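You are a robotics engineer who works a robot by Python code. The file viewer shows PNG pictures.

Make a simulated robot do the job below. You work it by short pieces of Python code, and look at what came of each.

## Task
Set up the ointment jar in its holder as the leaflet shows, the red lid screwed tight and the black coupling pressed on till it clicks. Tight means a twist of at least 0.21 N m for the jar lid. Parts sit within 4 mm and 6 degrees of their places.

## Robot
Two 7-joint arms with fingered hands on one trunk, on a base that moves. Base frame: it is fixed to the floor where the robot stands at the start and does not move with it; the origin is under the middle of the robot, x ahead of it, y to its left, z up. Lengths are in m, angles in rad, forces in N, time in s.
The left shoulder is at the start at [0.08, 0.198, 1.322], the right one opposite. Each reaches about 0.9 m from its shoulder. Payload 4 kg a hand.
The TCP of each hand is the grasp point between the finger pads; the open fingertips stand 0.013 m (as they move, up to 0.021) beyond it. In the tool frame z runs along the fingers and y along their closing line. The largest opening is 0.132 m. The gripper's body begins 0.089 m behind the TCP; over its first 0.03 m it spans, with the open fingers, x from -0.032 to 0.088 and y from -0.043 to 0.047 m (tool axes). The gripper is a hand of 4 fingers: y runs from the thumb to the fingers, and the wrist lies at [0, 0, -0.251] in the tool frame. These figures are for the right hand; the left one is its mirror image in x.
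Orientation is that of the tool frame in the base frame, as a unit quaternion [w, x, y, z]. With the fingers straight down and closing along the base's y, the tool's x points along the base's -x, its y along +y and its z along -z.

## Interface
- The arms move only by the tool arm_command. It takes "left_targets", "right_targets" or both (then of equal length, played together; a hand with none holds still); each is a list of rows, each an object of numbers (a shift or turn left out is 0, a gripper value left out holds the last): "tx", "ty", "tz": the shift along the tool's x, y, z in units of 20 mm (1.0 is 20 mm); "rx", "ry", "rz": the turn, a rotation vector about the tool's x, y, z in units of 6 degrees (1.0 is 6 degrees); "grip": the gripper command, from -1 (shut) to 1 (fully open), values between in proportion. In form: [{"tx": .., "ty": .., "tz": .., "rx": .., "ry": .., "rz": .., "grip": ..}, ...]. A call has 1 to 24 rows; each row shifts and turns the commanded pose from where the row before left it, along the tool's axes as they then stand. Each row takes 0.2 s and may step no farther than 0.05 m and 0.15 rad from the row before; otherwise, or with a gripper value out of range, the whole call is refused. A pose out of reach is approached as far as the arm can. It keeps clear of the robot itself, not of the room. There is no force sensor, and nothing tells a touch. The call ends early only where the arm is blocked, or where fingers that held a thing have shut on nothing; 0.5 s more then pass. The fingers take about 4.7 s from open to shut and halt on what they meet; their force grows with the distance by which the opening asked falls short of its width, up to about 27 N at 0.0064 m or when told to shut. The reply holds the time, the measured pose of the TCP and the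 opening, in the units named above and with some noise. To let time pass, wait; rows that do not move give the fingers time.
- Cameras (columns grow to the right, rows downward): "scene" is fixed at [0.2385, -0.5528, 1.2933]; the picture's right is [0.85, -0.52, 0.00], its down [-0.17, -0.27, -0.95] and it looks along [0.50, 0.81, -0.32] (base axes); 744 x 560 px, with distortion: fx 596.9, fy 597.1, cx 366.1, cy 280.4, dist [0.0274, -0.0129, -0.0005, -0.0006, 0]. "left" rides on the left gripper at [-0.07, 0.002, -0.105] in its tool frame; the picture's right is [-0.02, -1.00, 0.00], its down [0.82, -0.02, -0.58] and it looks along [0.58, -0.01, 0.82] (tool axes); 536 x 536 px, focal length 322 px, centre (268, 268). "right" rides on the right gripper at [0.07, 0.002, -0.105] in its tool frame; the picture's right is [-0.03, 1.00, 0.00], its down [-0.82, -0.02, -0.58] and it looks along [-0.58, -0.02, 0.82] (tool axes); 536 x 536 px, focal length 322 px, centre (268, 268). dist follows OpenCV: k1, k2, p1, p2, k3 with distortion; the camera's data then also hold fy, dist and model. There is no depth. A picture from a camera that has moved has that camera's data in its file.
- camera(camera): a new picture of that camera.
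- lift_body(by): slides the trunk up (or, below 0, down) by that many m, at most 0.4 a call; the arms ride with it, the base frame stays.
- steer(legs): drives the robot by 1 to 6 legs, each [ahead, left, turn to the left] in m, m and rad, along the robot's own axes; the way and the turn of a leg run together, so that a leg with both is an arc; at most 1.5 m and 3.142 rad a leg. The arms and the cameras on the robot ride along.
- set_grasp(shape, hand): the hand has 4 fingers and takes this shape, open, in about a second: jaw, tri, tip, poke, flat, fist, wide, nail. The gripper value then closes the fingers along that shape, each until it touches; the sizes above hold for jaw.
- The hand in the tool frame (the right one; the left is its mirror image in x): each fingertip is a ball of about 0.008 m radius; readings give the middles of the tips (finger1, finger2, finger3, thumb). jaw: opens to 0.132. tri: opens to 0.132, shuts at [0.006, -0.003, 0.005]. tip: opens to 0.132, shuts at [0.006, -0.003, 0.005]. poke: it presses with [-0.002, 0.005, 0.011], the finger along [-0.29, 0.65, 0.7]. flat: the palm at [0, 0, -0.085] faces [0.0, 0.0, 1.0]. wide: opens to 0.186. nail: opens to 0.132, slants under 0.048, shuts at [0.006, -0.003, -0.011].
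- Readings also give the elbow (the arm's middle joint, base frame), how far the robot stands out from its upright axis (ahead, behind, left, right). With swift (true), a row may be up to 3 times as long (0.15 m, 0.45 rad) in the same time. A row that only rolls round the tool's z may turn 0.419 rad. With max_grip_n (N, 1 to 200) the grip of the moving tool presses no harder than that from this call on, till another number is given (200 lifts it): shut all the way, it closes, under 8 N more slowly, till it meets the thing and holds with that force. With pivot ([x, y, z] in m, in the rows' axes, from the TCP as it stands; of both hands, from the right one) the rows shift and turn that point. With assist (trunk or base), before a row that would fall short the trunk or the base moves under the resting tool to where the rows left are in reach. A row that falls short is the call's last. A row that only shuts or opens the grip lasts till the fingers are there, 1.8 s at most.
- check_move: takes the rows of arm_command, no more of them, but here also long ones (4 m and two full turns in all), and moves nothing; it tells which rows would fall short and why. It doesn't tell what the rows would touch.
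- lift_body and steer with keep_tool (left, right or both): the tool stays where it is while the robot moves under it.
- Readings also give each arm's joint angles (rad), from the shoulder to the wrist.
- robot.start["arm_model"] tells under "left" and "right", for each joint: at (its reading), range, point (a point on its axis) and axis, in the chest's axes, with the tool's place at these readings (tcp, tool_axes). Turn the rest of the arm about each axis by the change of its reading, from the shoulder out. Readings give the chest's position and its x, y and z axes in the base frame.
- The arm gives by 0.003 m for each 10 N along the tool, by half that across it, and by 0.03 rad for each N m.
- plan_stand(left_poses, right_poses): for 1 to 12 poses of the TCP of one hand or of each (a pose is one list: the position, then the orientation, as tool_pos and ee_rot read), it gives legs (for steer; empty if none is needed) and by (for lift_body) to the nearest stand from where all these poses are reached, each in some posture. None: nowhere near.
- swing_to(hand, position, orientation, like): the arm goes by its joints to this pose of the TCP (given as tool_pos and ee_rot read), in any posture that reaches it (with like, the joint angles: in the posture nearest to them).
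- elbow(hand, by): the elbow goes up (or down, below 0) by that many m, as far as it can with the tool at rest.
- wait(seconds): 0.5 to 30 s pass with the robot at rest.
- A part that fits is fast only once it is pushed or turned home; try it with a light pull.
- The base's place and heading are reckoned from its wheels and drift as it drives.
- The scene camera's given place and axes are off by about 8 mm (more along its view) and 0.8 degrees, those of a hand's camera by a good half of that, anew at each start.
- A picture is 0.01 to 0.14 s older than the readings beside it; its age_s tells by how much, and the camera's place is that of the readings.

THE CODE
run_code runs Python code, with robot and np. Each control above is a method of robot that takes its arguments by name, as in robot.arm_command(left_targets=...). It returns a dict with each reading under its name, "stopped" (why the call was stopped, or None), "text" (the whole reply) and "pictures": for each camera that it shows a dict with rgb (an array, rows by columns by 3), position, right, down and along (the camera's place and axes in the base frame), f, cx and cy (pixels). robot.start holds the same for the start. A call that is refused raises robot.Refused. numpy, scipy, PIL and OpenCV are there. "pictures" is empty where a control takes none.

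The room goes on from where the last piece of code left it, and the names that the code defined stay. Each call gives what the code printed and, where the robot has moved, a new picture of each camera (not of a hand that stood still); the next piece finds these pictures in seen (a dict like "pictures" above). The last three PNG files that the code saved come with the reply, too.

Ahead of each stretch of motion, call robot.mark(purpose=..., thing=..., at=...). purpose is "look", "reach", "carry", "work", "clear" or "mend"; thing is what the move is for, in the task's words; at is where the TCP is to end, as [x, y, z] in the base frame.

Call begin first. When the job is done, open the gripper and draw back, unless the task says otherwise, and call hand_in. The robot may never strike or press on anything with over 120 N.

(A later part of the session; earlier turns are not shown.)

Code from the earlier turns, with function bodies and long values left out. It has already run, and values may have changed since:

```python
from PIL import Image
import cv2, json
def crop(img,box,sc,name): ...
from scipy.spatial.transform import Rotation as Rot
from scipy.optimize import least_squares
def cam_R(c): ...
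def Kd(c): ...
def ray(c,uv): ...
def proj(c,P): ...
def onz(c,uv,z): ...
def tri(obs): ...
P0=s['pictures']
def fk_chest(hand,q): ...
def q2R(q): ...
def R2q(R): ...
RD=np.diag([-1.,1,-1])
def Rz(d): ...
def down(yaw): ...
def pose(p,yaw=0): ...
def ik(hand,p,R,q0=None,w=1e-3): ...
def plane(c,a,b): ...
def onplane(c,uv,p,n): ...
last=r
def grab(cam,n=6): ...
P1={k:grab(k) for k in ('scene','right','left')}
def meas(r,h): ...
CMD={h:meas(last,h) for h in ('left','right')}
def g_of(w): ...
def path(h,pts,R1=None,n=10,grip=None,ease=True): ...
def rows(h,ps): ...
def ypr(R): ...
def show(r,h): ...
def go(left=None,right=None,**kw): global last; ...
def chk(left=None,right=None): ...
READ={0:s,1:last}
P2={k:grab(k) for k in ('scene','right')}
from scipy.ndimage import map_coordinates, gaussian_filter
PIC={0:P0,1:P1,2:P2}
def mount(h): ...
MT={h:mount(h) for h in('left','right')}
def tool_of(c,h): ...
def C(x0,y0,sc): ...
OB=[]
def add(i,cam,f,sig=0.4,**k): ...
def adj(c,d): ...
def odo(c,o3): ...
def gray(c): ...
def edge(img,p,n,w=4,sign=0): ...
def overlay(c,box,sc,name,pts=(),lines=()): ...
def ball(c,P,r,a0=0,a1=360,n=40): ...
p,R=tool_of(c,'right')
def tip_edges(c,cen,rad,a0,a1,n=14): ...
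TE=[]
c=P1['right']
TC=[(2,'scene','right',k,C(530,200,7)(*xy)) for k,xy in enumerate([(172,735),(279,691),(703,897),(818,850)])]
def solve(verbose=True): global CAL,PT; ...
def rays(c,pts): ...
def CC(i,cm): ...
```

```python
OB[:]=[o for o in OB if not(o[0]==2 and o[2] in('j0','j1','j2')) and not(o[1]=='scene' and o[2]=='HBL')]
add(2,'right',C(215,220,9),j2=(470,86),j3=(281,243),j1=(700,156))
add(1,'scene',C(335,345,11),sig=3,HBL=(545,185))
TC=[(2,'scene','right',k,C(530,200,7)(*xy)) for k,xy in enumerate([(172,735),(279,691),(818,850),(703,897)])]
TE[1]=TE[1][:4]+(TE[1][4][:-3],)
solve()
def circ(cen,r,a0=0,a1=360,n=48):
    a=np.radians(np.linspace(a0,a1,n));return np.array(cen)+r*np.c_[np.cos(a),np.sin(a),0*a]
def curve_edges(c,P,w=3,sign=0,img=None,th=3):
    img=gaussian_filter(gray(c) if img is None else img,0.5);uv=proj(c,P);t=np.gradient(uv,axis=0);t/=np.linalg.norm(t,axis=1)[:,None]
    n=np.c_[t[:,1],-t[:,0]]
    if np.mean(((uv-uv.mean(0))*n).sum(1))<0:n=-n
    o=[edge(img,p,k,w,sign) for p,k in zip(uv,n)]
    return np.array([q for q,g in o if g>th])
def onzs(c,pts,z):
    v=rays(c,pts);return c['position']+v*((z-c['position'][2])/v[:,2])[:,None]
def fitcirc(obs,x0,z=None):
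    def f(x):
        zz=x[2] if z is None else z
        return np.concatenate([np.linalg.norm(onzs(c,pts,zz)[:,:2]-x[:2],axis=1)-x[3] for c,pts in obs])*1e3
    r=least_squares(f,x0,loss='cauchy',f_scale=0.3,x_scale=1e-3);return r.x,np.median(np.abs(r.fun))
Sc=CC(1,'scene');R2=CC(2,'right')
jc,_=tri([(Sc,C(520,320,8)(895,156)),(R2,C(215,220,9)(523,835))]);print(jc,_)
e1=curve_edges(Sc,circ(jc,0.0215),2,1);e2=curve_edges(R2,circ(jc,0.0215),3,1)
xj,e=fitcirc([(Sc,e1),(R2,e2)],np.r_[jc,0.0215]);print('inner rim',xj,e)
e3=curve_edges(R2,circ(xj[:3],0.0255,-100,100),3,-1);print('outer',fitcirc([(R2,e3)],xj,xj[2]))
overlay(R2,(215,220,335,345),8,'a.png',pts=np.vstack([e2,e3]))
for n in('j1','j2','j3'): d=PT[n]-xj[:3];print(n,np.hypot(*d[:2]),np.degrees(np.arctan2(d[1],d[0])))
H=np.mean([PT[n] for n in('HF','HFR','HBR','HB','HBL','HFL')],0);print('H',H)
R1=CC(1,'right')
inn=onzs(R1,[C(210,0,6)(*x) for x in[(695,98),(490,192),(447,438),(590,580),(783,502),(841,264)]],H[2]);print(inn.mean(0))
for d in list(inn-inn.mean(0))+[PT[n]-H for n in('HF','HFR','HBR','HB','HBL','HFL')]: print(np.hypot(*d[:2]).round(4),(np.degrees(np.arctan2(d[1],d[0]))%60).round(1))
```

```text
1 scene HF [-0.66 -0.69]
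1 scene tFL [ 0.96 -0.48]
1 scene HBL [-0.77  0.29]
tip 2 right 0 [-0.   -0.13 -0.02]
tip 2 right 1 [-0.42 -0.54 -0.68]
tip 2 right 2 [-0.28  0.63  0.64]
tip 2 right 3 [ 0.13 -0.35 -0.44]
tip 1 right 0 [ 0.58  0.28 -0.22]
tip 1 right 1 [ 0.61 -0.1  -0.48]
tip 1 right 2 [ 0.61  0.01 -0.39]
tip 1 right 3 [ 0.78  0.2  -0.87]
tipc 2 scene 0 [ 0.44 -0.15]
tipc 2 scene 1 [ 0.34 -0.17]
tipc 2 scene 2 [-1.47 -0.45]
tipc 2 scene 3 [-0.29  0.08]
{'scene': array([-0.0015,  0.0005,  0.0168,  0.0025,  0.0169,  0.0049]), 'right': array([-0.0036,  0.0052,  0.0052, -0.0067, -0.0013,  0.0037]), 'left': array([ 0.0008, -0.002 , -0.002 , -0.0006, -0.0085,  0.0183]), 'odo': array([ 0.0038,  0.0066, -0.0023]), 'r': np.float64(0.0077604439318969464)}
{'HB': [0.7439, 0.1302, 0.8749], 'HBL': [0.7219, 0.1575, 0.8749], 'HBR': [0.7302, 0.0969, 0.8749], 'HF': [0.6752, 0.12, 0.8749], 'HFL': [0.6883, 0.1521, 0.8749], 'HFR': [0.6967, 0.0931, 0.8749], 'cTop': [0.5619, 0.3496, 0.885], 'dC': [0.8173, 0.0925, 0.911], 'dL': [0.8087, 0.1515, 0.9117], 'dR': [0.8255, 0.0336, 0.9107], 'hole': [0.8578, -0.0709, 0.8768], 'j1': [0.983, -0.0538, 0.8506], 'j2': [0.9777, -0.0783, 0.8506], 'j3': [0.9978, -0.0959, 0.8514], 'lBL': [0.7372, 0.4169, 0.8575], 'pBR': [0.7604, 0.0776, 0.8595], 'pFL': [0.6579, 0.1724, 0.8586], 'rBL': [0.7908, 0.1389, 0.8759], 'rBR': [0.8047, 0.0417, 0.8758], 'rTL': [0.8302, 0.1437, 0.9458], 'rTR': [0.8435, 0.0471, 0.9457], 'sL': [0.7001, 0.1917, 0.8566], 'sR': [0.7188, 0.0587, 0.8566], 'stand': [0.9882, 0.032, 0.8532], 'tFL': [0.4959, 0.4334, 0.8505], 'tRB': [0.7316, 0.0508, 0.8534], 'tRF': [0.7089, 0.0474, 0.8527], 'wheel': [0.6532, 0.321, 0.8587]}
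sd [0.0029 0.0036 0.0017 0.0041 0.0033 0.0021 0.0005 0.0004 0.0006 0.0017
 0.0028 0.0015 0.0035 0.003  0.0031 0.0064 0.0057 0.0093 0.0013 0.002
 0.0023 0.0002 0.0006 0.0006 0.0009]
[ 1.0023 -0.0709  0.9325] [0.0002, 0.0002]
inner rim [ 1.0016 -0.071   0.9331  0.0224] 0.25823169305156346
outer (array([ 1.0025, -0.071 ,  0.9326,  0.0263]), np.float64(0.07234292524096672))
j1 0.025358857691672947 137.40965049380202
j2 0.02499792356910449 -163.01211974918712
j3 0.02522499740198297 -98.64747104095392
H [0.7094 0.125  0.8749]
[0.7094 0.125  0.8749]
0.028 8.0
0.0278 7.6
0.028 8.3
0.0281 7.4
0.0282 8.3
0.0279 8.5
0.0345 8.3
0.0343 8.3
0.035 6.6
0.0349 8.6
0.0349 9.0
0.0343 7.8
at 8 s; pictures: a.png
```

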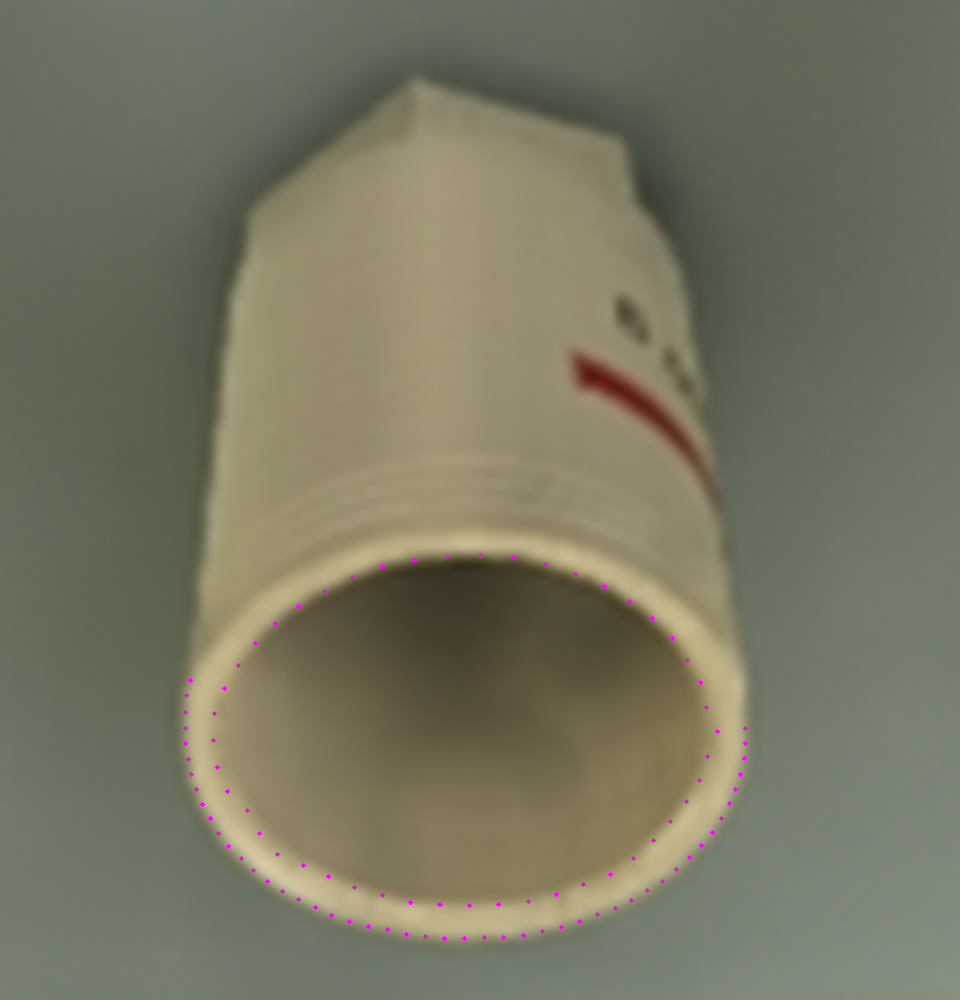

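```python
def snap(*cams,n=5):
    i=max(PIC)+1;PIC[i]={k:grab(k,n) for k in cams};READ[i]=last
    for h in cams:
        if h!='scene':
            p,R=tool_of(PIC[i][h],h);print('pic',i,h,'tool',p,ypr(R),'minus cmd mm',((p-CMD[h][0])*1e3).round(1))
    return i
def rebase(h,i=None):
    if i is None: i=max(k for k in PIC if h in PIC[k])
    CMD[h]=tool_of(PIC[i][h],h)
rebase('right')
J=np.array([1.0021,-0.071])
ps=path('right',[(0.965,-0.074,0.98),(0.997,-0.071,0.95),(*J,0.913)],down(-15),n=10,grip=g_of(0.064))
chk(right=ps)
robot.mark(purpose="reach",thing="ointment jar",at=[*J,0.913])
r=go(right=ps);i=snap('scene','right')
c=CC(i,'right');e=curve_edges(c,circ([*J,0.933],0.0225),5,1);print(fitcirc([(c,e)],np.r_[J,0.933,0.0225],0.933))
overlay(c,(100,100,460,460),3,'a.png',pts=e,lines=[proj(c,circ([*J,0.933],0.0265))])
```

```text
every row is in reach
right fingertips at the last pose, as now bent (base frame): [[0.999, -0.014, 0.909], [1.033, -0.024, 0.909], [1.006, -0.126, 0.909], [0.971, -0.117, 0.909]]
t 10.6 stopped None chest [0.3133, 0.0567, 1.4179]
right pos [ 1.0035 -0.0687  0.9143] yaw,tiltY,tiltX [-14.7    0.36  -0.07] dp mm [1.4 2.3 1.3] dR deg [-0.07  0.36  0.3 ] open 0.0644 
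  q [0.271, 0.595, 0.309, 0.663, 2.529, 1.908, 1.276] tips [[0.0175, 0.0391, 0.0056], [-0.0183, 0.0396, 0.0056], [-0.0183, -0.04, 0.0041], [0.0182, -0.04, 0.005]]
pic 3 right tool [ 1.0046 -0.0699  0.9135] [-14.81   0.16   0.11] minus cmd mm [2.5 1.1 0.5]
(array([ 1.0032, -0.0706,  0.933 ,  0.0237]), np.float64(7.777426317551184e-06))
at 11 s; pictures: scene, right, a.png
```

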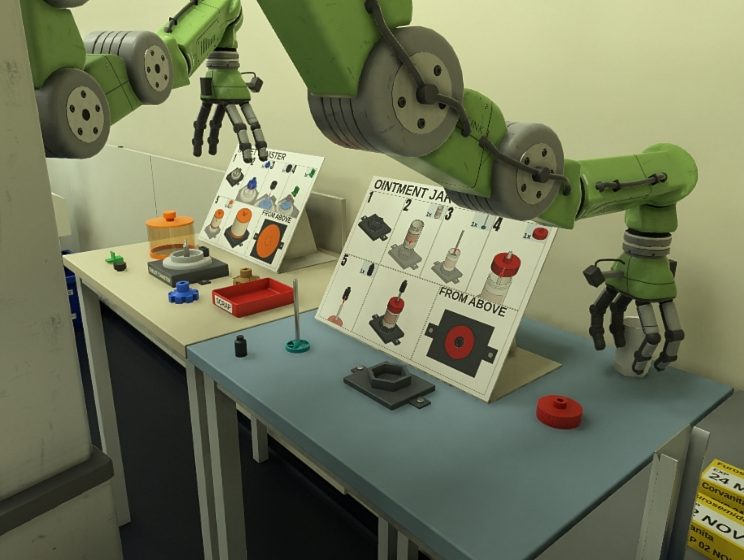

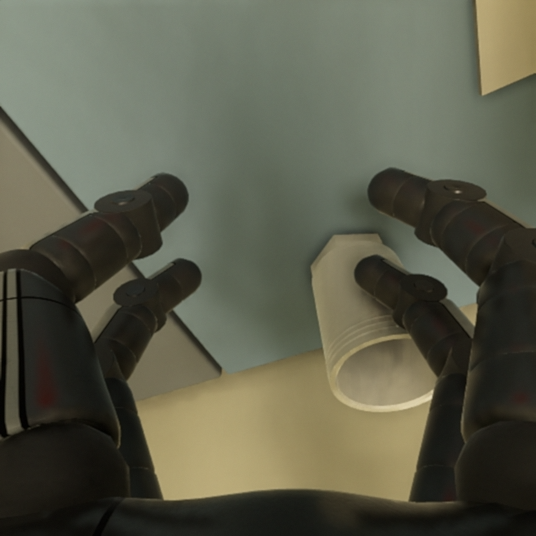

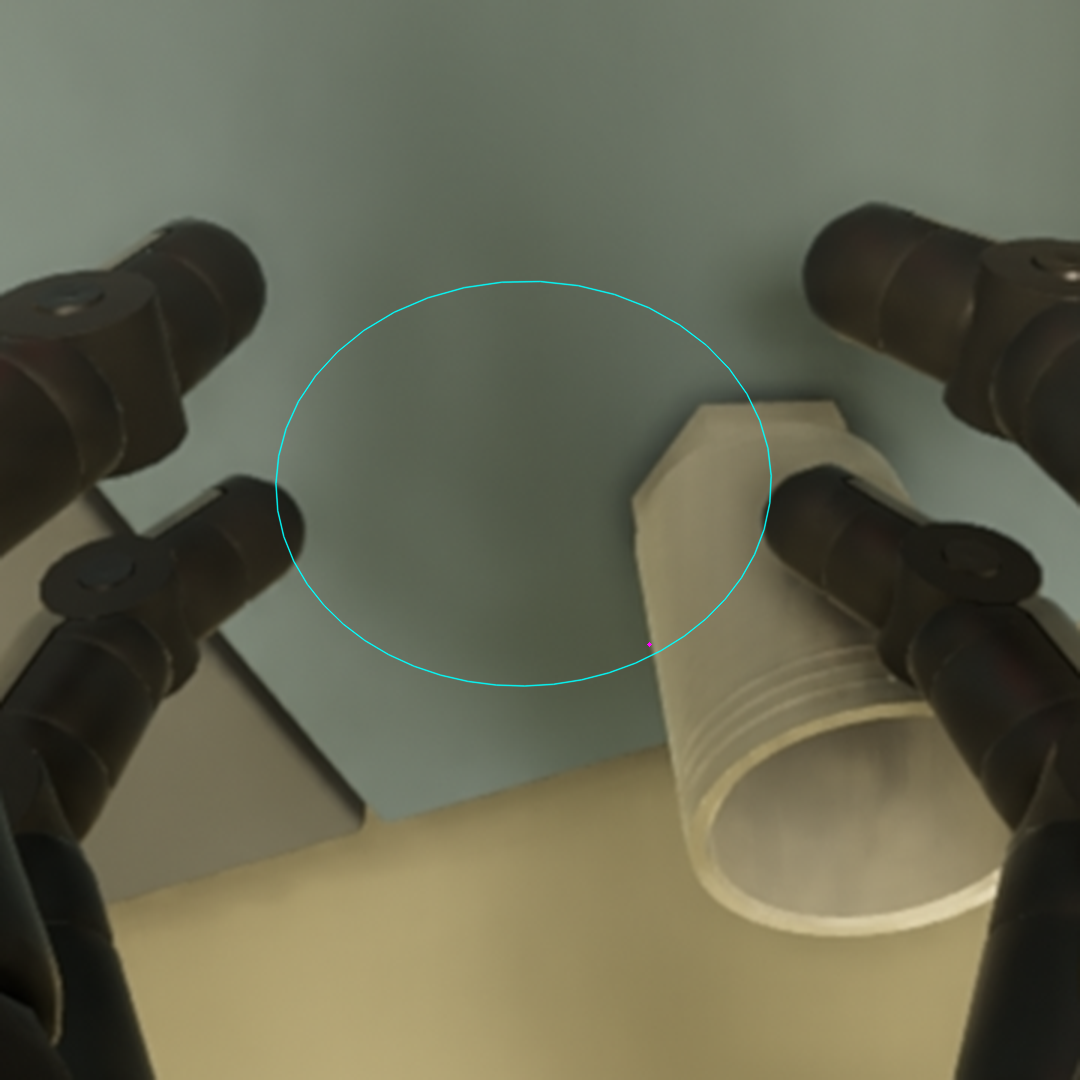

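```python
c=CC(3,'right');Sc=CC(3,'scene')
f=C(100,100,3)
k=onzs(c,[f(633,497),f(702,405),f(835,401)],0.851);print(k,np.linalg.norm(np.diff(k,axis=0),axis=1),k[0]+k[2]-k[1])
print(onz(c,f(868,812),0.933), 'stand',onz(c,(483,95),0.8532),PT['stand'])
jc=onz(c,f(868,812),0.933)
e=curve_edges(c,circ(jc,0.0225,-180,20),5,1);x,_=fitcirc([(c,e)],np.r_[jc,0.0225],0.933);print(x,_)
overlay(c,(280,200,480,440),4.5,'a.png',pts=e,lines=[proj(c,circ(x[:3],0.0265)),proj(c,circ([*x[:2],0.851],0.0255))])
overlay(Sc,(570,270,700,400),8,'b.png',lines=[proj(Sc,circ(x[:3],0.0265)),proj(Sc,circ([*x[:2],0.851],0.0255))])
for q in k: d=q-x[:3];print(np.hypot(*d[:2]),np.degrees(np.arctan2(d[1],d[0])))
p,R=tool_of(PIC[3]['right'],'right')
for t in last['right_fingertips']: q=p+R@np.array(t);print(q,np.hypot(*(q-x[:3])[:2]))
print(last['text'])
```

```text
[[ 1.0625 -0.0625  0.851 ]
 [ 1.0446 -0.0448  0.851 ]
 [ 1.0511 -0.0195  0.851 ]] [0.0252 0.0261] [ 1.069  -0.0372  0.851 ]
[ 1.0652 -0.0389  0.933 ] stand [0.9901 0.032  0.8532] [0.9882 0.032  0.8532]
[ 1.0686 -0.038   0.9333  0.023 ] 0.06718963111740188
0.025215091094815845 -103.97777844412107
0.024964446634329493 -164.21139922478304
0.02546370435929046 133.4759404271203
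[ 0.9976 -0.0276  0.908 ] 0.07172191687279275
[ 1.0324 -0.0363  0.9079] 0.036267194513347464
[ 1.012  -0.1132  0.9093] 0.09412400775942807
[ 0.9767 -0.1039  0.9085] 0.11305035047844982
t: 10.6
left_tool_pos: [0.6463, 0.5801, 1.1594]
left_ee_rot: [-0.001, -0.164, 0.986, 0.0]
left_opening: 0.1318
left_shape: jaw
left_fingertips: [[-0.0172, 0.0742, 0.0051], [0.0181, 0.0735, 0.0049], [0.0179, -0.0735, 0.005], [-0.0183, -0.0742, 0.0048]]
left_joint angles: [0.435, -0.016, 1.693, 0.372, 1.241, -2.803, 2.377]
left_elbow: [0.434, 0.3811, 1.3031]
right_tool_pos: [1.0035, -0.0687, 0.9143]
right_ee_rot: [-0.003, 0.128, 0.992, -0.001]
right_opening: 0.0644
right_shape: jaw
right_fingertips: [[0.0175, 0.0391, 0.0056], [-0.0183, 0.0396, 0.0056], [-0.0183, -0.04, 0.0041], [0.0182, -0.04, 0.005]]
right_joint angles: [0.271, 0.595, 0.309, 0.663, 2.529, 1.908, 1.276]
right_elbow: [0.6981, -0.0917, 1.2064]
right joints allow a turn about the tool's z of: [1.745, -4.363]
trunk travel left (down, up): [-0.828, 0.012]
robot x, y, heading: [0.3074, 0.0545, 0.338]
stands out: [0.678, 0.275, 0.47, 0.419]
chest position: [0.3133, 0.0567, 1.4179]
chest axes: [[0.9451, 0.3268, -0.0029], [-0.3268, 0.9451, 0.0], [0.0027, 0.001, 1.0]]
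at 11 s; pictures: a.png, b.png
```

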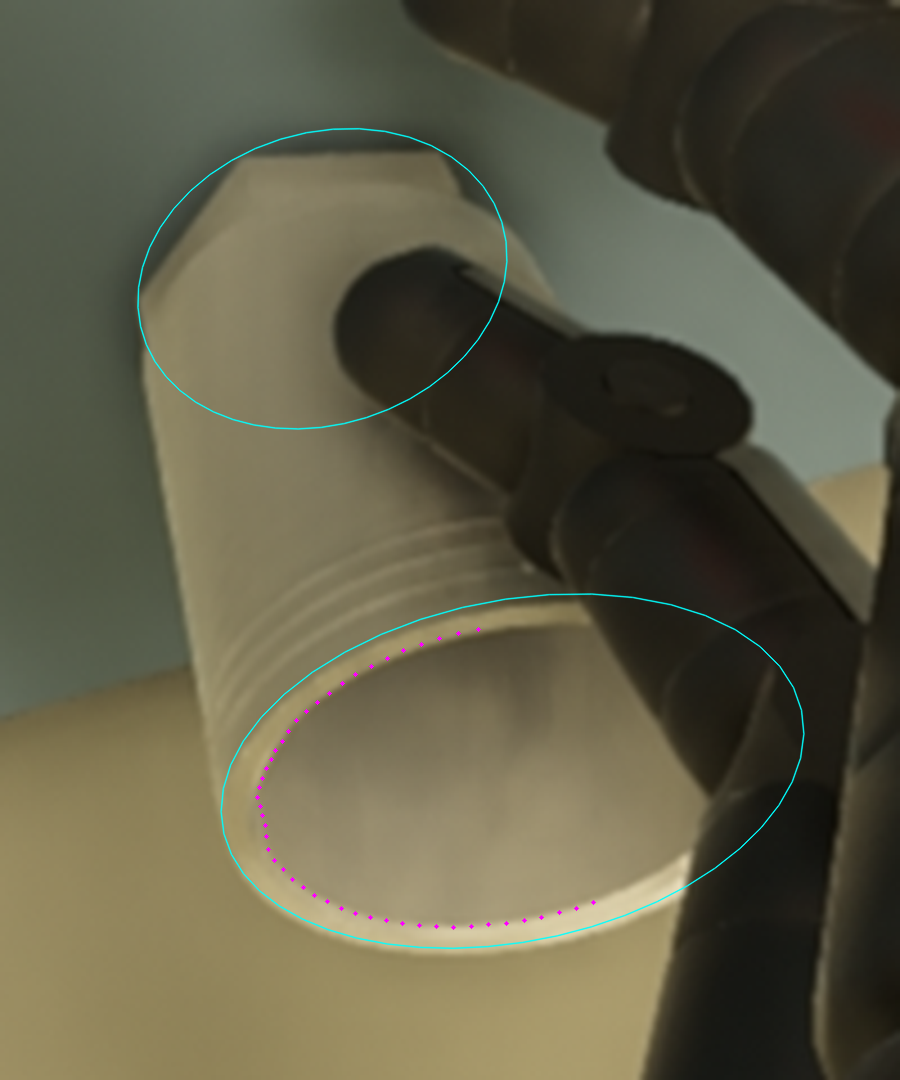

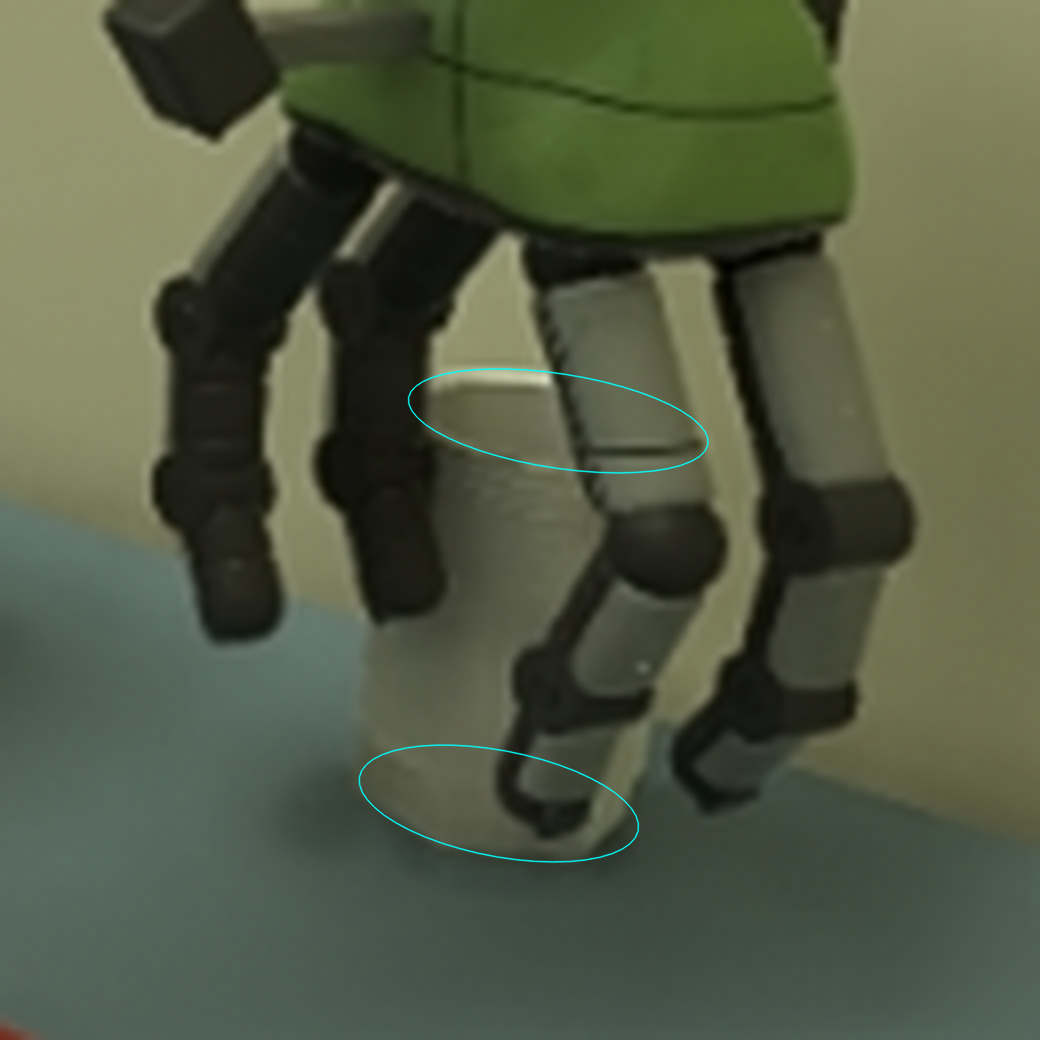

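```python
rebase('right')
J=np.array([1.0688,-0.0377])
robot.mark(purpose="mend",thing="ointment jar",at=[*J,0.975])
ps=path('right',[(0.998,-0.071,0.94),(1.002,-0.070,0.972),(1.03,-0.057,0.985)],down(-15),n=10)
ps=[(p,R,g_of(0.064+0.03*max(0,(k-4)/5))) for k,(p,R,_) in enumerate(ps)]
t=chk(right=ps);assert t.startswith('every')
r=go(right=ps)
r=robot.lift_body(by=-0.15,keep_tool='right');last=r;print(r['stopped'],r['chest position']);show(r,'right')
i=snap('scene','right')
c=CC(i,'right');e=curve_edges(c,circ([*J,0.933],0.0228),5,1);print(fitcirc([(c,e)],np.r_[J,0.933,0.0225],0.933))
overlay(c,(100,50,460,410),3,'a.png',pts=e,lines=[proj(c,circ([*J,0.933],0.0265))])
```

```text
every row is in reach
right fingertips at the last pose, as now bent (base frame): [[1.021, -0.014, 0.981], [1.055, -0.023, 0.981], [1.034, -0.1, 0.981], [1.0, -0.091, 0.981]]
t 13.1 stopped None chest [0.3134, 0.0568, 1.4179]
right pos [ 1.0279 -0.0562  0.9857] yaw,tiltY,tiltX [-15.17  -0.02   0.11] dp mm [-2.1  0.8  0.7] dR deg [ 0.11 -0.01 -0.17] open 0.0914 
  q [0.251, 0.684, 0.379, 0.63, 2.433, 2.084, 1.208] tips [[0.0186, 0.0544, 0.0059], [-0.0184, 0.055, 0.0062], [-0.0177, -0.055, 0.0063], [0.0186, -0.0552, 0.0045]]
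None [0.3116, 0.0581, 1.3783]
right pos [ 1.0287 -0.0574  0.9878] yaw,tiltY,tiltX [-15.17  -0.11  -0.02] dp mm [-1.3 -0.4  2.8] dR deg [-0.01 -0.11 -0.17] open 0.0916 
  q [0.251, 0.674, 0.466, 0.653, 2.339, 2.241, 1.114] tips [[0.0186, 0.0544, 0.0059], [-0.0184, 0.055, 0.0062], [-0.0177, -0.055, 0.0063], [0.0186, -0.0552, 0.0045]]
pic 4 right tool [ 1.0304 -0.0587  0.9866] [-15.24  -0.01   0.02] minus cmd mm [ 0.4 -1.7  1.6]
(array([ 1.0681, -0.0392,  0.9327,  0.0225]), np.float64(0.047131137568294165))
at 17 s; pictures: scene, right, left, a.png
```

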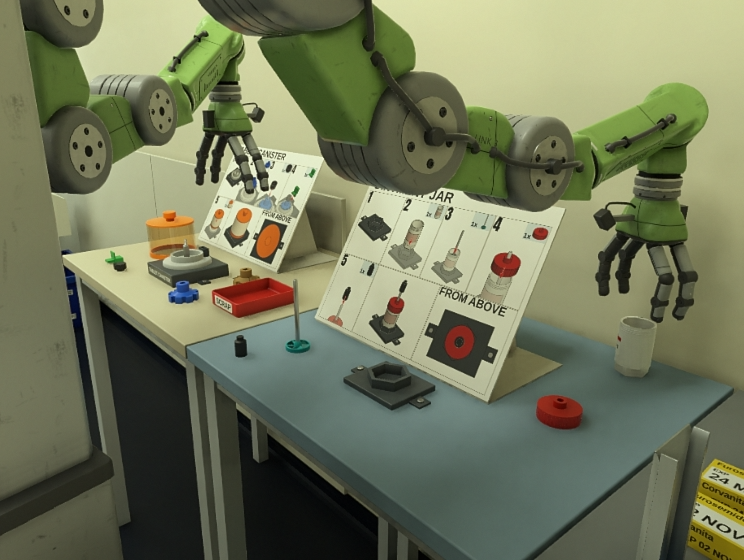

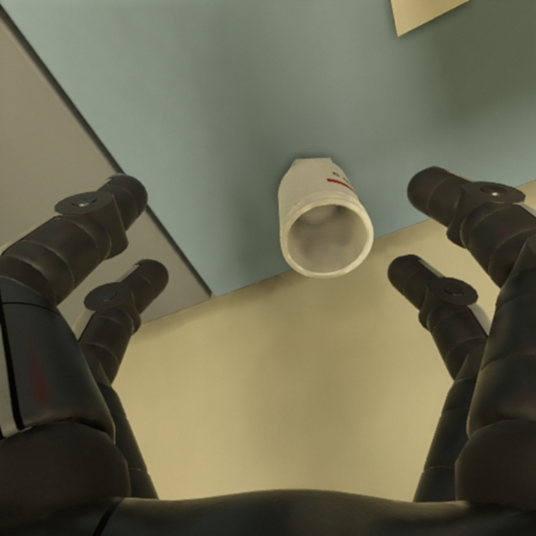

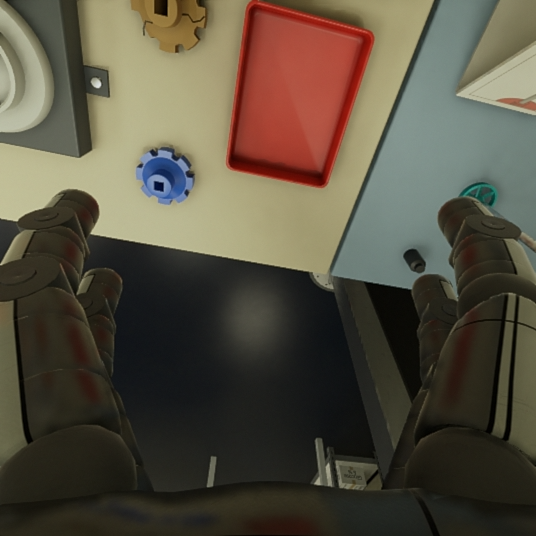

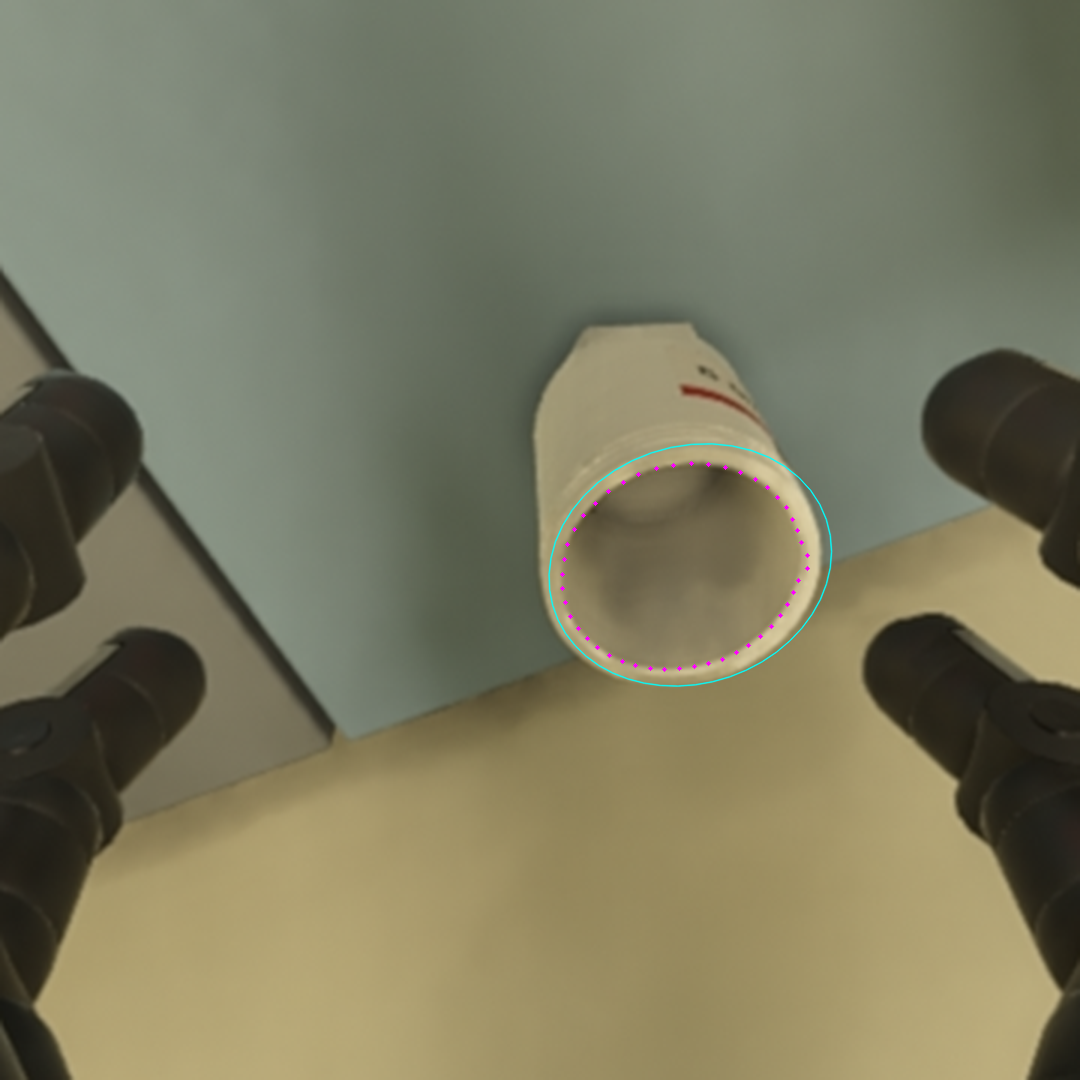

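```python
print(last['text'])
rebase('right')
J=np.array([1.0683,-0.0388])
ps=path('right',[(1.063,-0.041,0.975),(*J,0.955),(*J,0.915)],down(-15),n=10)
t=chk(right=ps)
def chestT(r): return np.array(r['chest position']),np.array(r['chest axes']).T
cp,cR=chestT(last)
t,R,pts=fk_chest('right',last['right_joint angles']);print(pts@cR.T+cp)
```

```text
t: 16.6
left_tool_pos: [0.6459, 0.5822, 1.1038]
left_ee_rot: [-0.001, -0.164, 0.986, 0.0]
left_opening: 0.1318
left_shape: jaw
left_fingertips: [[-0.0172, 0.0742, 0.0051], [0.0181, 0.0735, 0.0049], [0.0179, -0.0735, 0.005], [-0.0183, -0.0742, 0.0048]]
left_joint angles: [0.435, -0.04, 1.623, 0.463, 1.237, -2.8, 2.374]
left_elbow: [0.4354, 0.3802, 1.2497]
right_tool_pos: [1.0287, -0.0574, 0.9878]
right_ee_rot: [0.001, 0.132, 0.991, 0.0]
right_opening: 0.0916
right_shape: jaw
right_fingertips: [[0.0186, 0.0544, 0.0059], [-0.0184, 0.055, 0.0062], [-0.0177, -0.055, 0.0063], [0.0186, -0.0552, 0.0045]]
right_joint angles: [0.251, 0.674, 0.466, 0.653, 2.339, 2.241, 1.114]
right_elbow: [0.721, -0.0813, 1.2119]
right hand out of reach, approached as far as the arm can: row 1
trunk travel left (down, up): [-0.788, 0.052]
robot x, y, heading: [0.3074, 0.0545, 0.338]
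stands out: [0.708, 0.275, 0.47, 0.418]
chest position: [0.3116, 0.0581, 1.3783]
chest axes: [[0.9451, 0.3268, -0.003], [-0.3268, 0.9451, -0.0001], [0.0028, 0.001, 1.0]]
right hand would fall short: row 9 (row 9: the arm is stretched; short by 0.01 m and 0.0 rad; the last pose is in reach with the trunk moved by -0.05 m; with assist the robot looks for a place from which the rows are in reach)
right fingertips at the last pose, as now bent (base frame): [[1.063, 0.02, 0.911], [1.098, 0.011, 0.911], [1.069, -0.095, 0.911], [1.035, -0.086, 0.912]]
[[ 0.4497 -0.1042  1.4783]
 [ 0.4496 -0.1042  1.3783]
 [ 0.5539 -0.0955  1.2469]
 [ 0.7209 -0.0818  1.2093]
 [ 0.8238 -0.0734  1.1956]
 [ 1.0255 -0.0569  1.2411]
 [ 1.0258 -0.0568  1.1711]]
at 17 s; pictures: scene
```

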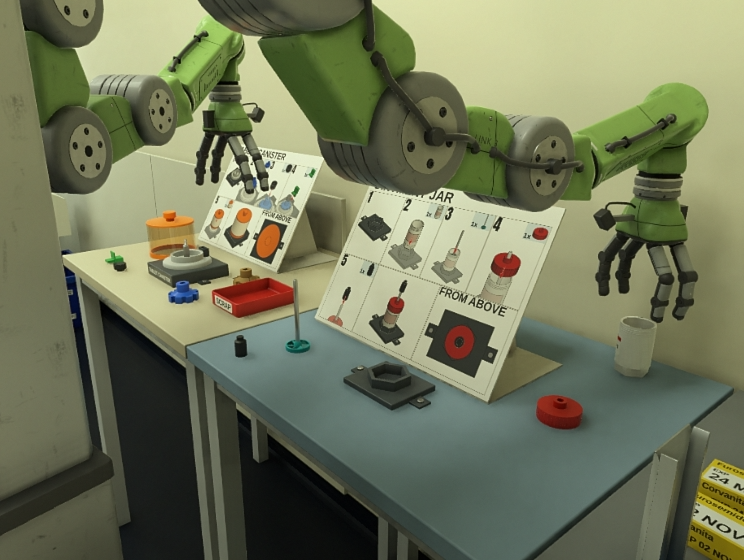

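```python
Sc=CC(4,'scene');c=CC(4,'right')
u=np.array([np.cos(np.radians(8)),np.sin(np.radians(8)),0])
for uv in [(215,296),(400,230)]: q=onz(c,uv,0.851);print('back edge',q,q@u)
for uv in [(152,345),(183,370),(300,455)]: q=onz(Sc,uv,0.0);print('floor',q,q@u)
print('jar',np.r_[J,0]@u)
W=pts[5]@cR.T+cp
overlay(Sc,(480,50,744,390),3.3,'a.png',lines=[ball(Sc,W,0.04),ball(Sc,W,0.06)])
im=np.clip(Sc['rgb'].astype(float)**0.6*11,0,255).astype(np.uint8);crop(im,(100,300,460,560),3,'b.png')
```

```text
back edge [ 1.1501 -0.1528  0.851 ] 1.1175974986122073
back edge [1.1272 0.0245 0.851 ] 1.119675766872892
floor [0.8358 2.4419 0.    ] 1.167510952548381
floor [0.8873 2.0734 0.    ] 1.1672218734739122
floor [1.0476 1.1668 0.    ] 1.1998348584257197
jar 1.0525034615193691
at 17 s; pictures: a.png, b.png
```

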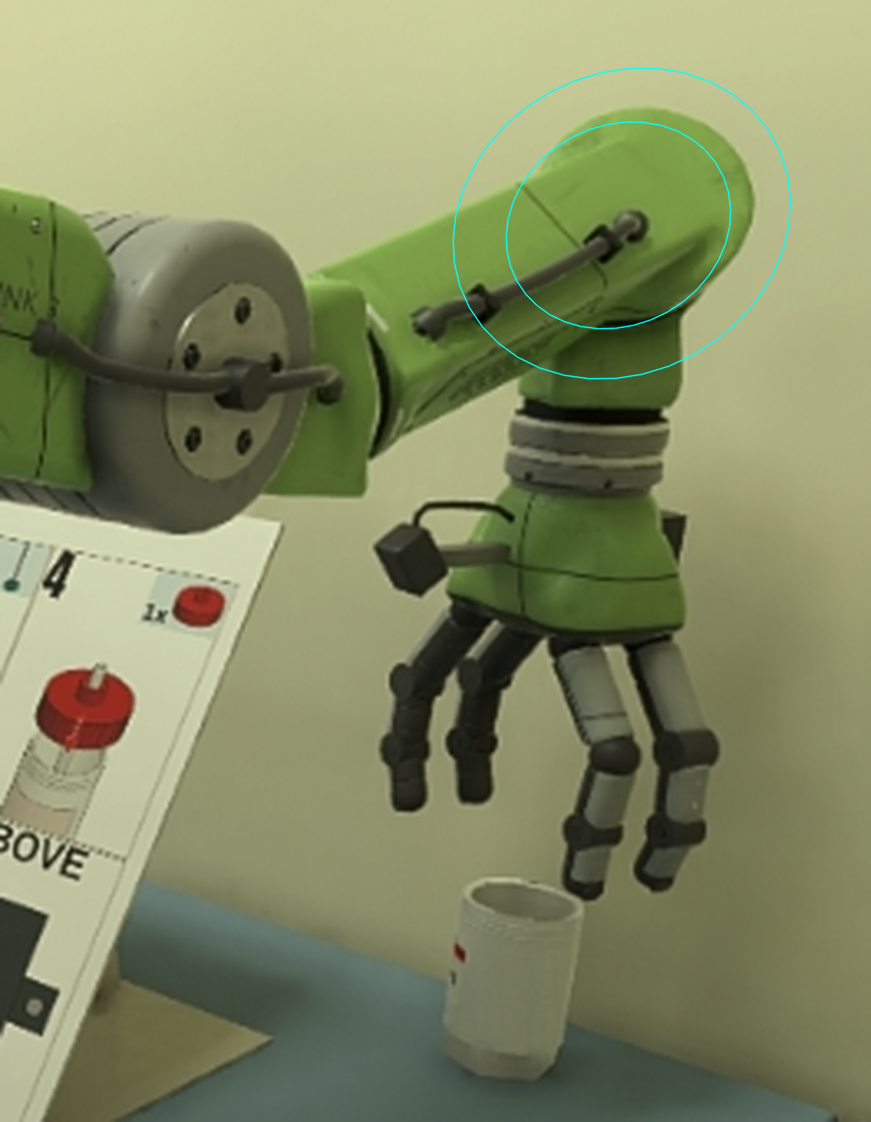

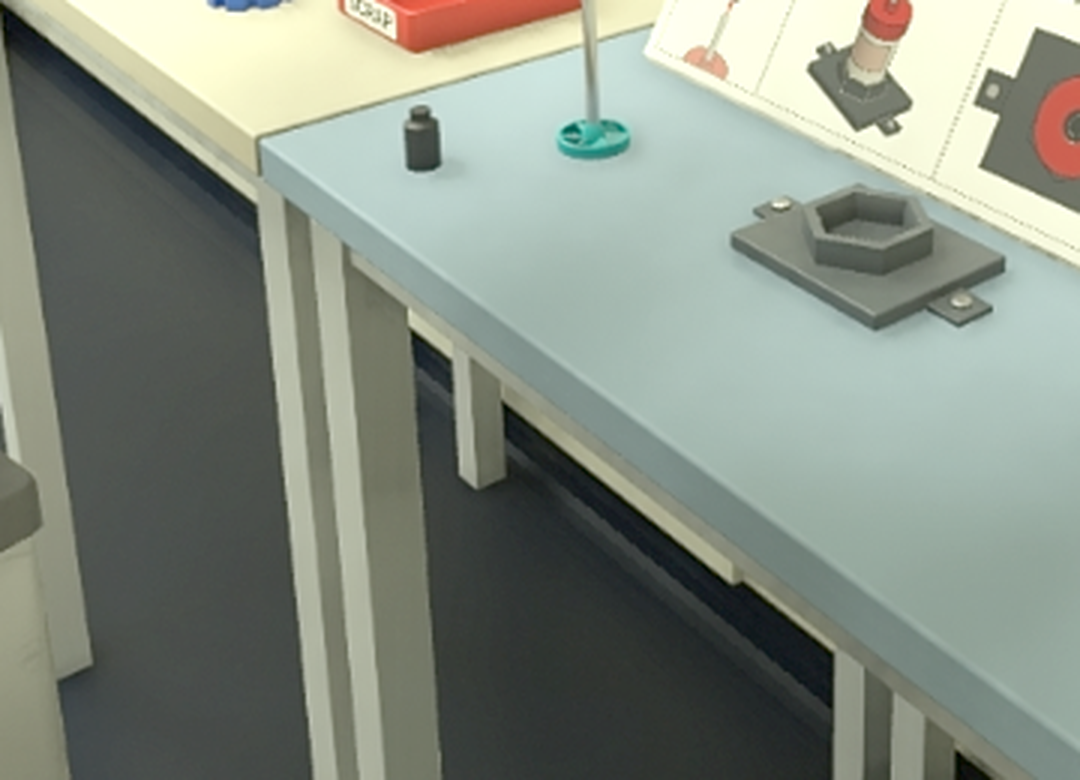

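```python
robot.mark(purpose="reach",thing="ointment jar",at=[*J,0.914])
ps=path('right',[(*J,0.988)],down(-15),n=5)
t=chk(right=ps);assert t.startswith('every')
r=go(right=ps)
i=snap('scene','right','left')
c=CC(i,'right');e=curve_edges(c,circ([*J,0.933],0.0226),5,1);x,_=fitcirc([(c,e)],np.r_[J,0.933,0.0225],0.933);print(x,_,len(e))
p,R=tool_of(PIC[i]['right'],'right')
if len(e)>30 and np.linalg.norm(x[:2]-p[:2])<0.005:
    r=robot.lift_body(by=-0.075);last=r;print(r['stopped'],r['chest position']);show(r,'right')
    i=snap('scene','right','left')
    c=CC(i,'right');e=curve_edges(c,circ([*J,0.933],0.0226),6,1);x,_=fitcirc([(c,e)],np.r_[J,0.933,0.0225],0.933);print(x,_,len(e))
overlay(c,(100,50,460,410),3,'a.png',pts=e,lines=[proj(c,circ([*J,0.933],0.0265))])
```

```text
every row is in reach
right fingertips at the last pose, as now bent (base frame): [[1.063, 0.02, 0.984], [1.097, 0.011, 0.984], [1.069, -0.095, 0.984], [1.034, -0.086, 0.985]]
t 18.5 stopped None chest [0.3119, 0.0583, 1.3783]
right pos [ 1.0676 -0.0383  0.9905] yaw,tiltY,tiltX [-15.17  -0.11  -0.02] dp mm [-0.7  0.5  2.5] dR deg [-0.01 -0.11 -0.17] open 0.0916 
  q [0.225, 1.005, 0.168, 0.475, 2.471, 2.016, 1.272] tips [[0.0186, 0.0544, 0.0059], [-0.0184, 0.055, 0.0062], [-0.0177, -0.055, 0.0063], [0.0186, -0.0552, 0.0045]]
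pic 5 right tool [ 1.0671 -0.0377  0.9902] [-15.19  -0.07   0.04] minus cmd mm [-1.2  1.1  2.2]
pic 5 left tool [0.6454 0.582  1.1018] [18.99  0.11 -0.05] minus cmd mm [ -1.6  -0.3 -57.1]
[ 1.0676 -0.0377  0.933   0.0227] 0.04456376107801578 48
None [0.3126, 0.0572, 1.3047]
right pos [ 1.0656 -0.0362  0.9149] yaw,tiltY,tiltX [-15.17  -0.11  -0.02] dp mm [ -2.7   2.6 -73.1] dR deg [-0.01 -0.11 -0.17] open 0.0916 
  q [0.225, 0.997, 0.164, 0.49, 2.468, 2.021, 1.269] tips [[0.0186, 0.0544, 0.0059], [-0.0184, 0.055, 0.0062], [-0.0177, -0.055, 0.0063], [0.0186, -0.0552, 0.0045]]
pic 6 right tool [ 1.0659 -0.0385  0.9143] [-15.31   0.01   0.14] minus cmd mm [ -2.4   0.3 -73.7]
pic 6 left tool [0.6434 0.5817 1.0282] [19.11  0.07 -0.04] minus cmd mm [  -3.6   -0.6 -130.7]
[ 1.0665 -0.0385  0.9329  0.0224] 0.05928739460538124 47
at 20 s; pictures: scene, right, left, a.png
```

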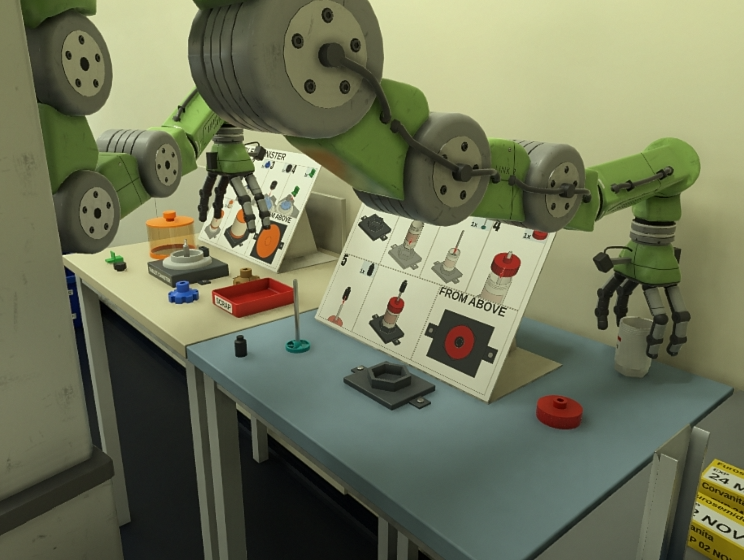

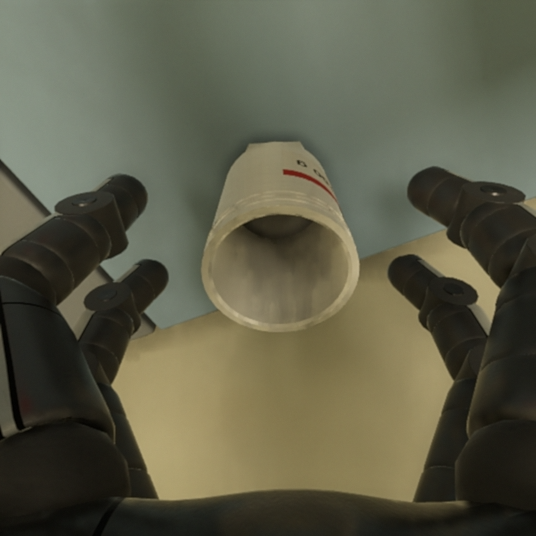

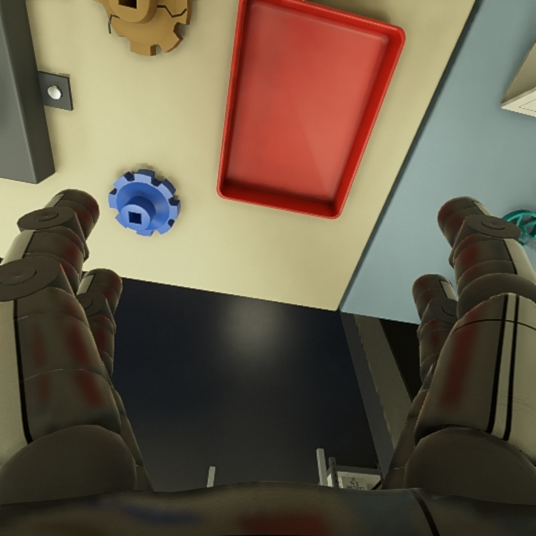

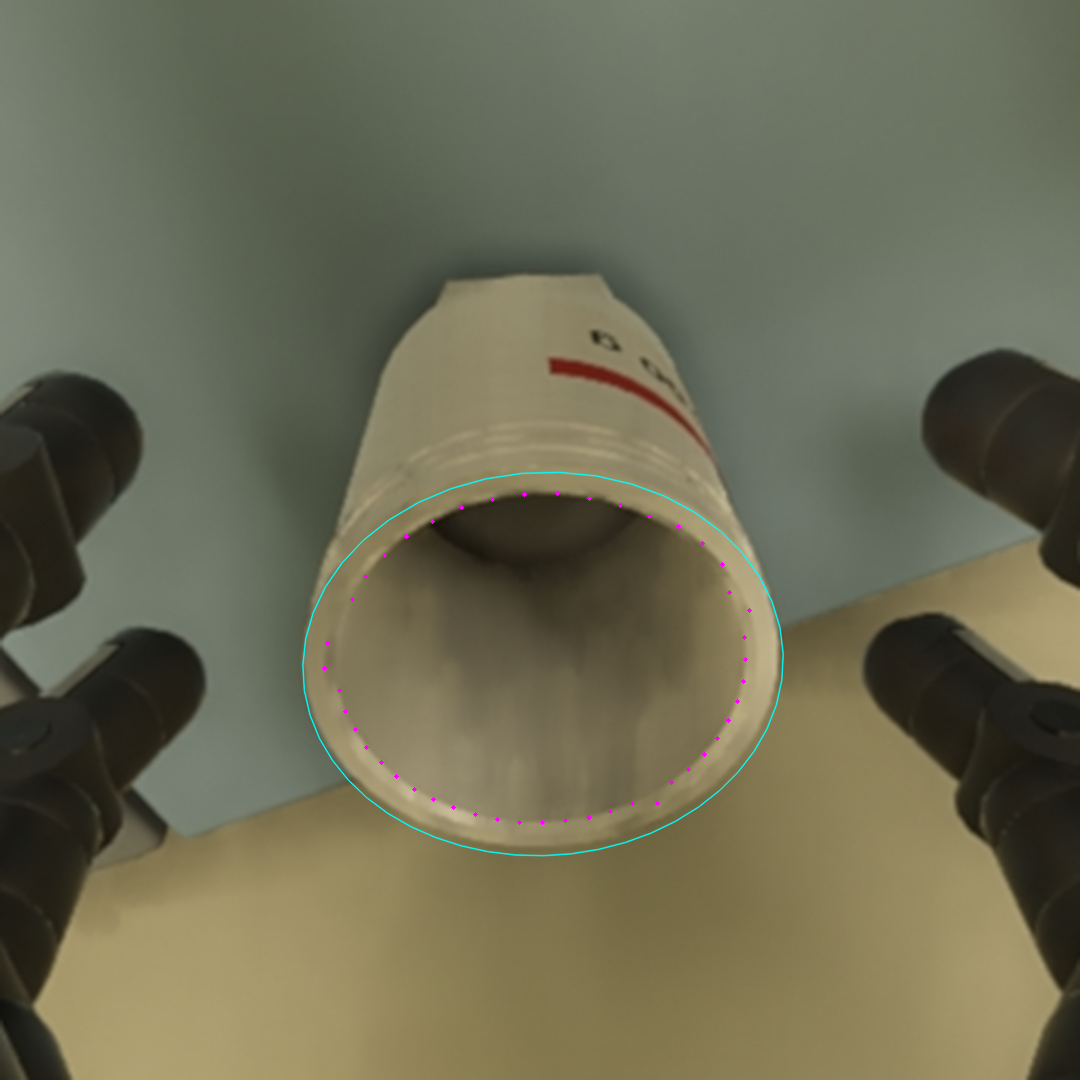

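```python
CMD['right']=(np.array([1.0668,-0.0378,0.9148]),down(-15.2))
def hold(h,g,n=1): return [(CMD[h][0],CMD[h][1],g)]*n
r=go(right=hold('right',-1),max_grip_n=18)
i=snap('right')
if 0.034<r['right_opening']<0.047:
    robot.mark(purpose="carry",thing="ointment jar",at=[0.7094,0.125,0.923])
    r=robot.lift_body(by=0.115);last=r;CMD['right']=(CMD['right'][0]+[0,0,0.115],CMD['right'][1]);print(r['stopped'],r['chest position']);show(r,'right')
    i=snap('scene','right','left')
```

```text
t 23.0 stopped None chest [0.3129, 0.0573, 1.3046]
right pos [ 1.0665 -0.0376  0.9143] yaw,tiltY,tiltX [-15.17  -0.02   0.11] dp mm [-0.3  0.2 -0.5] dR deg [ 0.11 -0.02  0.03] open 0.0332 
  q [0.225, 1.004, 0.157, 0.485, 2.471, 2.016, 1.272] tips [[0.0185, 0.0236, 0.0055], [-0.0176, 0.0237, 0.0047], [-0.0187, -0.0253, 0.0063], [0.0193, -0.0249, 0.0052]]
pic 7 right tool [ 1.0684 -0.038   0.9139] [-15.15  -0.11   0.  ] minus cmd mm [ 1.6 -0.2 -0.9]
at 23 s; pictures: scene, right
```

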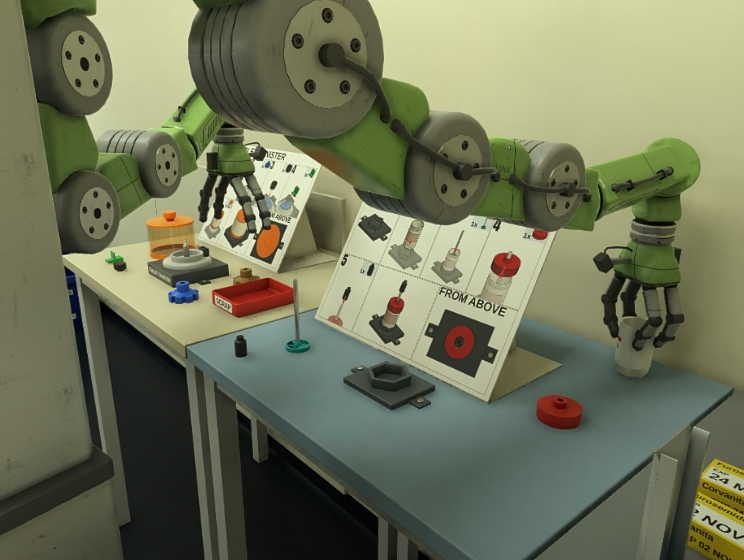

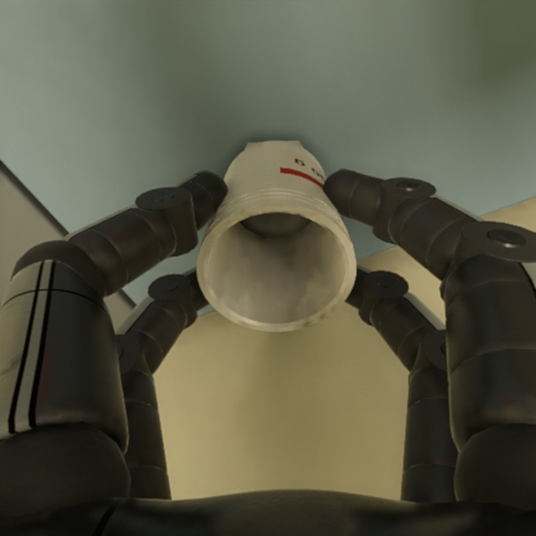

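```python
robot.mark(purpose="carry",thing="ointment jar",at=[0.7094,0.125,0.923])
r=robot.lift_body(by=0.115);last=r;CMD['right']=(CMD['right'][0]+[0,0,0.115],CMD['right'][1]);print(r['stopped'],r['chest position']);show(r,'right')
i=snap('scene','right','left')
def at_tool(i,h,p,R):
    t,Rm=MT[h];c=dict(PIC[i][h]);c['position']=np.array(p)+R@t;c['right'],c['down'],c['along']=(R@Rm).T
    return adj(c,CAL[h])
def rel(i,h): return at_tool(i,h,np.zeros(3),RD)
for k in (6,7,8):
    c=rel(k,'right');e=curve_edges(c,circ([0,0,0.0185],0.0226),6,1);x,_=fitcirc([(c,e)],np.r_[0,0,0.0185,0.0225],0.0185);print(k,x,_,len(e))
crop(PIC[8]['right']['rgb'],(180,110,380,350),5,'a.png')
crop(PIC[8]['scene']['rgb'],(590,200,720,320),8,'b.png')
```

```text
None [0.3144, 0.0579, 1.4168]
right pos [ 1.0672 -0.0374  1.0302] yaw,tiltY,tiltX [-15.17  -0.02   0.11] dp mm [0.4 0.4 0.4] dR deg [ 0.11 -0.02  0.03] open 0.0332 
  q [0.225, 0.995, 0.197, 0.454, 2.471, 2.016, 1.272] tips [[0.0185, 0.0236, 0.0055], [-0.0176, 0.0237, 0.0047], [-0.0187, -0.0253, 0.0063], [0.0193, -0.0249, 0.0052]]
pic 8 right tool [ 1.0665 -0.0392  1.0284] [-15.29   0.06   0.07] minus cmd mm [-0.3 -1.4 -1.4]
pic 8 left tool [0.6461 0.5805 1.1428] [19.01  0.19 -0.07] minus cmd mm [ -0.9  -1.8 -16.1]
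6 [0.0006 0.0002 0.0185 0.0225] 0.03952206519409161 48
7 [ 0.0002 -0.0009  0.0185  0.0227] 0.07255178471460288 43
8 [ 0.0001 -0.0009  0.0185  0.0227] 0.07380127083843509 42
at 25 s; pictures: scene, right, left, a.png, b.png
```

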